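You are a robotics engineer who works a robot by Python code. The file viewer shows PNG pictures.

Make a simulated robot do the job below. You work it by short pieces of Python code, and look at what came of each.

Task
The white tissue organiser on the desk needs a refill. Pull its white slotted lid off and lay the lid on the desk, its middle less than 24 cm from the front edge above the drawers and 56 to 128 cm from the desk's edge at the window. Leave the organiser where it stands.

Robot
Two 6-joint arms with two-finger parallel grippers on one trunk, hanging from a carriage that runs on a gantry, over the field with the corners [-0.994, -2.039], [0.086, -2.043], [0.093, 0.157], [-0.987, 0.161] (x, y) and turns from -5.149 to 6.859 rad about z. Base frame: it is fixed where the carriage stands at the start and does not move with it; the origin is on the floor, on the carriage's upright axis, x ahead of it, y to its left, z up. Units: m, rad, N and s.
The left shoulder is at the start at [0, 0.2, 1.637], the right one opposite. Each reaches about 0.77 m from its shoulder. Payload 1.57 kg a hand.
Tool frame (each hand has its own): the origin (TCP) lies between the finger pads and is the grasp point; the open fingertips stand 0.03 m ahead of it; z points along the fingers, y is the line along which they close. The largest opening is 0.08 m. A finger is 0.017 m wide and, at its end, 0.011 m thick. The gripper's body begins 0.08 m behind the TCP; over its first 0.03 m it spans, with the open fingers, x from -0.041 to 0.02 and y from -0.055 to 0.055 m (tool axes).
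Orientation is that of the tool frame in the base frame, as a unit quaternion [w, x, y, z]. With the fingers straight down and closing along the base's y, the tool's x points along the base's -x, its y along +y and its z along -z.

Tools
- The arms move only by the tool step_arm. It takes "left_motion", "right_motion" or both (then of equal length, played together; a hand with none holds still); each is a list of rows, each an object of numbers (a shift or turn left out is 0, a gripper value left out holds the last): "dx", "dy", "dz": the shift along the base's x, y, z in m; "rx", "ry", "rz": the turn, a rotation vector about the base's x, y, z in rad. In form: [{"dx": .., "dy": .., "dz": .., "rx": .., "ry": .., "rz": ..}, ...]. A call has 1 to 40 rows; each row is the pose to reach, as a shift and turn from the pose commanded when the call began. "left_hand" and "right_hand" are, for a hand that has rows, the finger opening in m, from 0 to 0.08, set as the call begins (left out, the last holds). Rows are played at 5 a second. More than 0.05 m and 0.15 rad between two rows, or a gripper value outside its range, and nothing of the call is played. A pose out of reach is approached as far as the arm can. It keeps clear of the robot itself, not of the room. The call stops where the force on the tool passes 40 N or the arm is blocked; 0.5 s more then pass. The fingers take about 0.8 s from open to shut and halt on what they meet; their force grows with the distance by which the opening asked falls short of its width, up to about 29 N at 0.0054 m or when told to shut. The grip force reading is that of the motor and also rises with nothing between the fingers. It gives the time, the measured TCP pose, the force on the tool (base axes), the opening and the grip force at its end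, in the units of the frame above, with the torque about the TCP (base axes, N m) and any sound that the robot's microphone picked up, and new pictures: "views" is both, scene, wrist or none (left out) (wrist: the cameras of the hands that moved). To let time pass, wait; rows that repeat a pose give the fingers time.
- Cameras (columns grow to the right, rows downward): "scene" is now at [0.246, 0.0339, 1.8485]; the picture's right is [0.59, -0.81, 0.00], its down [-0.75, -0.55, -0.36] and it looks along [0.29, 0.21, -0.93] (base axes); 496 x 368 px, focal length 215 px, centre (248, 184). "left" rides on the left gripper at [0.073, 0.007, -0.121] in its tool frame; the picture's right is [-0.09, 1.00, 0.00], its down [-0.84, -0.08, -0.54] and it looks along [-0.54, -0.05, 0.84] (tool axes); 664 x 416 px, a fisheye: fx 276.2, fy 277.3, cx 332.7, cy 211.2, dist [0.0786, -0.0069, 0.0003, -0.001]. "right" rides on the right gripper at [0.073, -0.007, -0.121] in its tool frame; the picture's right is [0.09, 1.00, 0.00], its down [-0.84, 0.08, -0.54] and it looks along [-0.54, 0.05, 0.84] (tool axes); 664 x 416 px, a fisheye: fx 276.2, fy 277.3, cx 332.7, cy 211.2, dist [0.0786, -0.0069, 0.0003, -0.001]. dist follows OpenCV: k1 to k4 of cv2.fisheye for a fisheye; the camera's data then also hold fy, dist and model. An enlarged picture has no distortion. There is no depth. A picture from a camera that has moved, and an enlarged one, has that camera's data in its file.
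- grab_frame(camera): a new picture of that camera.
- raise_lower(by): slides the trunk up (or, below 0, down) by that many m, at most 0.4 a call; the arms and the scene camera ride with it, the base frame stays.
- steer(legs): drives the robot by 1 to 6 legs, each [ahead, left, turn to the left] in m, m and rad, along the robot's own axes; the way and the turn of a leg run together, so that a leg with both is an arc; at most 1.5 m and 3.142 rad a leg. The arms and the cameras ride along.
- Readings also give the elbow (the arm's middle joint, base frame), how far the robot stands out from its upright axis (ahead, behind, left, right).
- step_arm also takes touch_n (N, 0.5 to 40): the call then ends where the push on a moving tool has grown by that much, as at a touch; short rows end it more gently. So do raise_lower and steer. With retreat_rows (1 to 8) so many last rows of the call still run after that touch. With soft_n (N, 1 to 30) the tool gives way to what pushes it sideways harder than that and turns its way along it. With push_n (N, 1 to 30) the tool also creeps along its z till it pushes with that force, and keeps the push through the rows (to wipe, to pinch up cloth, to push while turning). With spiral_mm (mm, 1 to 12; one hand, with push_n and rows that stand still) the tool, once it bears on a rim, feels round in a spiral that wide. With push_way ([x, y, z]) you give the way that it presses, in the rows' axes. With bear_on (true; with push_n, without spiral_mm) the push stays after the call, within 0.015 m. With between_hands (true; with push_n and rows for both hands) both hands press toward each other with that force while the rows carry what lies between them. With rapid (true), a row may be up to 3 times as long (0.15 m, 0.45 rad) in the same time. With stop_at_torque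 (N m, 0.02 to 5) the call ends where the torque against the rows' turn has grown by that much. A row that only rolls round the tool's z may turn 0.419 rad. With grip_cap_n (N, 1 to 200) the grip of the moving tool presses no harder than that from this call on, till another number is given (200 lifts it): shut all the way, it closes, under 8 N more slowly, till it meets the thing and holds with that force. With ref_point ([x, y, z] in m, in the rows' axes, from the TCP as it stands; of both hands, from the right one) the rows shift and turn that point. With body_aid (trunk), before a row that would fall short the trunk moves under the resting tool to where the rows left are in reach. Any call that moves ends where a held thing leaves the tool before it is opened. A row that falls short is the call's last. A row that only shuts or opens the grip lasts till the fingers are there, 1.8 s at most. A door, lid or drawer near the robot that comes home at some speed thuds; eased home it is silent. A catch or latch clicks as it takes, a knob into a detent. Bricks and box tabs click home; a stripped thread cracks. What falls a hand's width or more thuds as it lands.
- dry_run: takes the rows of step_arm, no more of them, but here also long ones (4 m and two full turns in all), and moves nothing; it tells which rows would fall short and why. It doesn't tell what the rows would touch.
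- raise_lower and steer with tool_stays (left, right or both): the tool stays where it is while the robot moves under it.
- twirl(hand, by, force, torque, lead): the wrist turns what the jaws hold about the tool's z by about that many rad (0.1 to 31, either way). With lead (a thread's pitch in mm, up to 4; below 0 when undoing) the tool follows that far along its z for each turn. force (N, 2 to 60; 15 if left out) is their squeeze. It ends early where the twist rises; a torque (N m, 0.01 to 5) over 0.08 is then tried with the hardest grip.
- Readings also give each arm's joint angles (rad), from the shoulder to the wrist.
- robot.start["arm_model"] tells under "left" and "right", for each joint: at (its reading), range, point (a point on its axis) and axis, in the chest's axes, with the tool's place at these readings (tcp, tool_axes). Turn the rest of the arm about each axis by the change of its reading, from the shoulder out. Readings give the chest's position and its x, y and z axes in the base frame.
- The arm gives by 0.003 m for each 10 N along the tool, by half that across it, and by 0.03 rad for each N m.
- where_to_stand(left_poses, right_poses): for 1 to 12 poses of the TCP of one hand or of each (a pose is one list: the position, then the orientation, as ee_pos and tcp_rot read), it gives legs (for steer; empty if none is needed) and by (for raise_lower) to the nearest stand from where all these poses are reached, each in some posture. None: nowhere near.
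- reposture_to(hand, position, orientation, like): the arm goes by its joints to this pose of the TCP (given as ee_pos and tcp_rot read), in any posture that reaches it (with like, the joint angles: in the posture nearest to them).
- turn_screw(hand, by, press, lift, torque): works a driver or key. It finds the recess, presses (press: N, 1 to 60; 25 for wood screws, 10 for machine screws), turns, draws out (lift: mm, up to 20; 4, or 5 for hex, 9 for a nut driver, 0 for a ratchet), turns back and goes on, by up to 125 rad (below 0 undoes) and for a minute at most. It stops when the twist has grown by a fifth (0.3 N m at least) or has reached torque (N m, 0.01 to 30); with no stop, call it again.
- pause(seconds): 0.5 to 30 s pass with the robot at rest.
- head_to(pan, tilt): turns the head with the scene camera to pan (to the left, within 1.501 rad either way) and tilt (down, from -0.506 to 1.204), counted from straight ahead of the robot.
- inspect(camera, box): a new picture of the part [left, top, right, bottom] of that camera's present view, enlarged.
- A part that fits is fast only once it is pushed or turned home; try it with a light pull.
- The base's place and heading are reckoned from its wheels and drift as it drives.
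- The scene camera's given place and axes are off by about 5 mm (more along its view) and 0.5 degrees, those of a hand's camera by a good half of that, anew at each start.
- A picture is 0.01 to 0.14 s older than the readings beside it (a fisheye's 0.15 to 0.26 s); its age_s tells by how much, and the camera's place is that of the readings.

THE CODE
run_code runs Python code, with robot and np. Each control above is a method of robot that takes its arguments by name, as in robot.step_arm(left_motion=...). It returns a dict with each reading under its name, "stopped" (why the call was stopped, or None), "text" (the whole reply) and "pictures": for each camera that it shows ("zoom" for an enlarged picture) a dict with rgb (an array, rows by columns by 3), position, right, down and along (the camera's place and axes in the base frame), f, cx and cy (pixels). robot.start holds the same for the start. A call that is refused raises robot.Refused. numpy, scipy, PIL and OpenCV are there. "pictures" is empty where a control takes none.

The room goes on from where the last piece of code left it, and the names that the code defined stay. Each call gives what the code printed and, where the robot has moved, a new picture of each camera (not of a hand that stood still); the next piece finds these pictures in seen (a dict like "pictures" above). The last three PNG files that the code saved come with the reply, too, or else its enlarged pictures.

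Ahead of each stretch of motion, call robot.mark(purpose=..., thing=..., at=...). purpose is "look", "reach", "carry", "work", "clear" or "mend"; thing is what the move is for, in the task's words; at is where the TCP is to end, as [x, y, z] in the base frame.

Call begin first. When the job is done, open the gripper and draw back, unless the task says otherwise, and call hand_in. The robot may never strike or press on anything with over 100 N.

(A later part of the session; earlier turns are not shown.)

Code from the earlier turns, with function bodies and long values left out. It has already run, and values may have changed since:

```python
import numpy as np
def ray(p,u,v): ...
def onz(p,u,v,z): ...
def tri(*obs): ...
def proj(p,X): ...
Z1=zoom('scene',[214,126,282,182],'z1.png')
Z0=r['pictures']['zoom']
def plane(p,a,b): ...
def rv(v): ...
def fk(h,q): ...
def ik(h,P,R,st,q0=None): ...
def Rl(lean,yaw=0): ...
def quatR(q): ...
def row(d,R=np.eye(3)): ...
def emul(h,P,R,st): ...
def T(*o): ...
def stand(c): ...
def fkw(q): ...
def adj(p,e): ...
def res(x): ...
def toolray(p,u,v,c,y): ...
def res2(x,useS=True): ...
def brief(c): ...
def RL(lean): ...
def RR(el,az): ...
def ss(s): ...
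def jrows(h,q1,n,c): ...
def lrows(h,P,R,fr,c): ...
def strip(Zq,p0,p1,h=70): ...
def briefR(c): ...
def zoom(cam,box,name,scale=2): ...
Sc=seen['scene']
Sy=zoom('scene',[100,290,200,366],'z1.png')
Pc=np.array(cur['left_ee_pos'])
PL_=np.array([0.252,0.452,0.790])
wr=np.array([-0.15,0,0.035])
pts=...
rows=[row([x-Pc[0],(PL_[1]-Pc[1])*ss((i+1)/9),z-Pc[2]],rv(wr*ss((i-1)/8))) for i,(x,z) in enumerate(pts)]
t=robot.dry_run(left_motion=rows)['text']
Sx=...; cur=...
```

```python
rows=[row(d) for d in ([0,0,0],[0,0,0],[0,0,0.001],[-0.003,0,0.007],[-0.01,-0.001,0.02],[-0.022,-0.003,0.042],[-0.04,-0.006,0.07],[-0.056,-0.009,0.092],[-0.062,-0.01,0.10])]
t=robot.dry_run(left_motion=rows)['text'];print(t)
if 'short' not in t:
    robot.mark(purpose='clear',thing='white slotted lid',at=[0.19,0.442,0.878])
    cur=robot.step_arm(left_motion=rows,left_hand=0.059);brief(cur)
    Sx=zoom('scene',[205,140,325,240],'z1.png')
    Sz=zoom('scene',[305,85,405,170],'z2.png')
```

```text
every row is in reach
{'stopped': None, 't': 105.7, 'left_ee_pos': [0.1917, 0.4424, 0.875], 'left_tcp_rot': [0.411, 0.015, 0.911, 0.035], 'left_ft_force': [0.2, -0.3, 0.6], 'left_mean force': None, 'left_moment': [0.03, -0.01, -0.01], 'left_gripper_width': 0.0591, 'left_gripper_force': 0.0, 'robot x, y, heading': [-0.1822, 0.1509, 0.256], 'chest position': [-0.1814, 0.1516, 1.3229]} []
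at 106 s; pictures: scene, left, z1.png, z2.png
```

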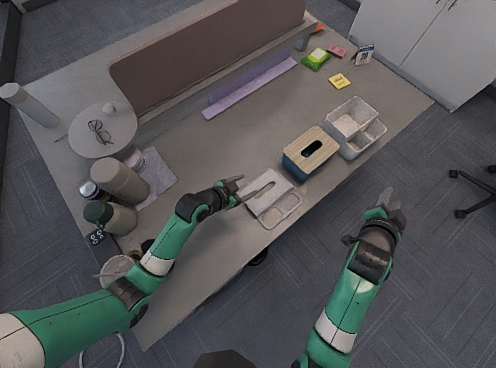

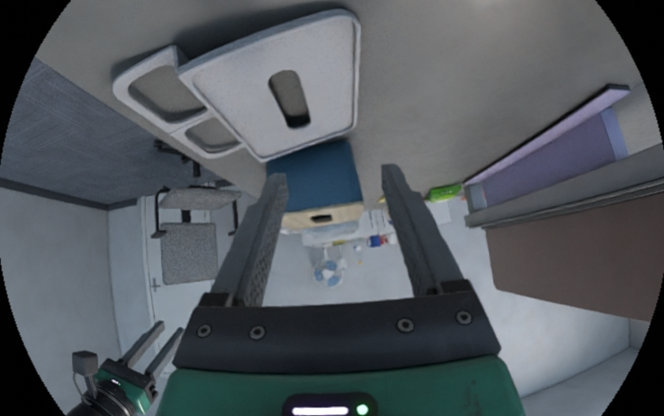

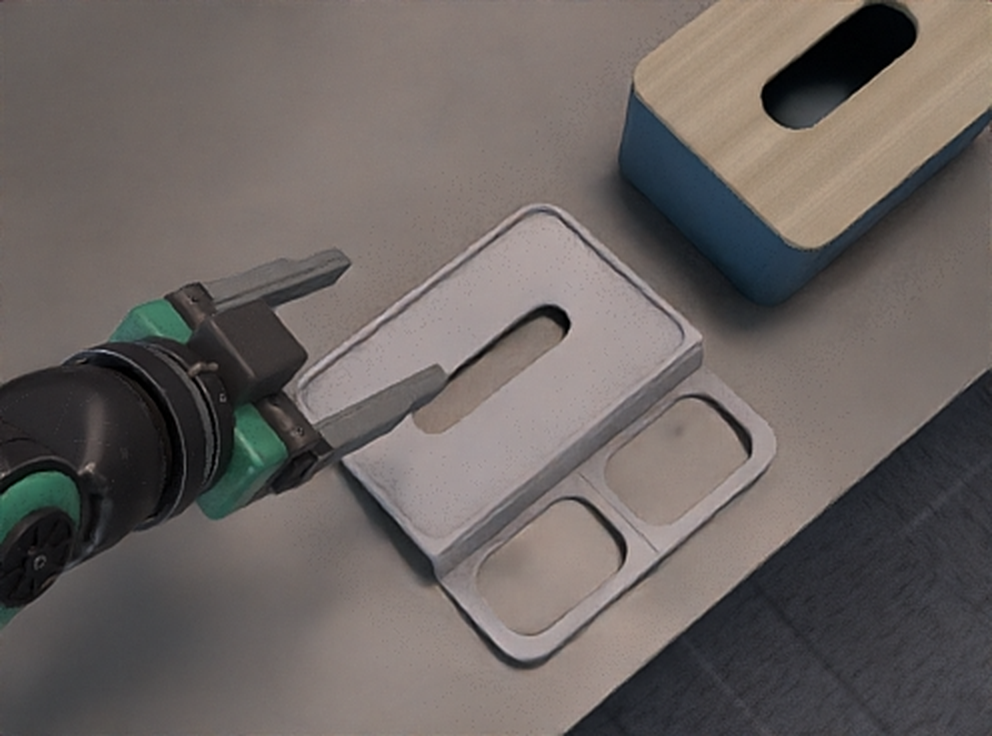

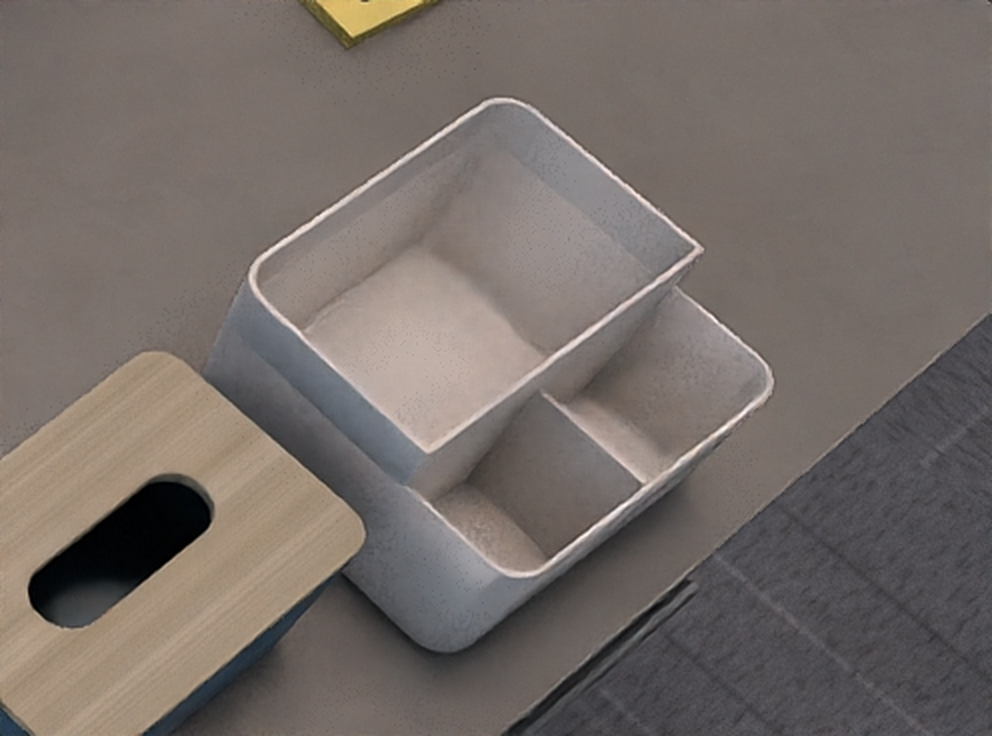

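```python
a=onz(Sx,659/2,552/2,0.763);b=onz(Sx,492/2,368/2,0.765)
mid=a+(b-a)*(0.0935/0.126);cn=onz(Sy,435/2,600/2,0.75);ed=onz(Sx,380,283,0.75)
print('lid middle',mid,'from front edge',mid[1]-ed[1],'from -x end',mid[0]-cn[0],'from +x end',1.162-mid[0])
print('organiser inner wall ends',onz(Sz,427/2,453/2,0.85),onz(Sz,704/2,249/2,0.85),'start riser ends',onz(Z1,199,258,0.856),onz(Z1,332,98,0.856))
print('blue slot far end now',onz(Sz,190/2,480/2,0.842),'start',onz(Z0,173,212,0.842))
print('left elbow',cur['left_elbow'])
Sw=zoom('scene',[70,195,190,305],'z1.png')
```

```text
lid middle [0.2697 0.3881 0.7645] from front edge 0.12936673054459175 from -x end 0.6145921607344793 from +x end 0.8922524299297345
organiser inner wall ends [0.6205 0.3655 0.85  ] [0.8    0.3592 0.85  ] start riser ends [0.6171 0.3547 0.856 ] [0.7977 0.3548 0.856 ]
blue slot far end now [0.5369 0.4225 0.842 ] start [0.5348 0.4148 0.842 ]
left elbow [-0.2037, 0.3561, 1.0208]
at 106 s; pictures: z1.png
```

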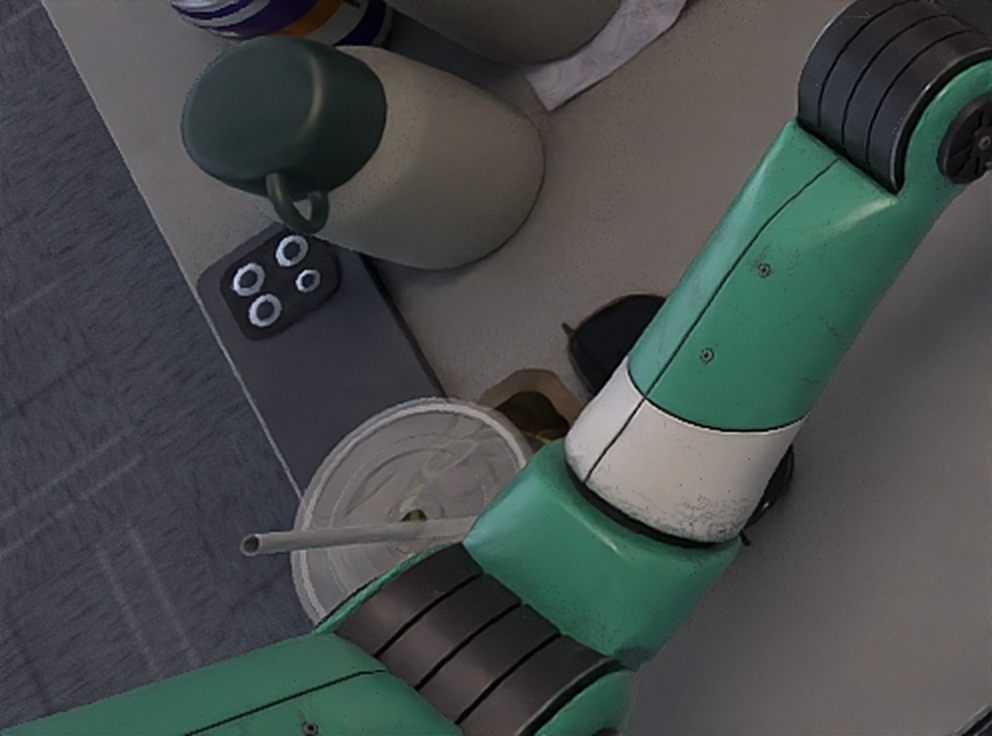

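Request:
hand_in()

```text
Handed in.
```

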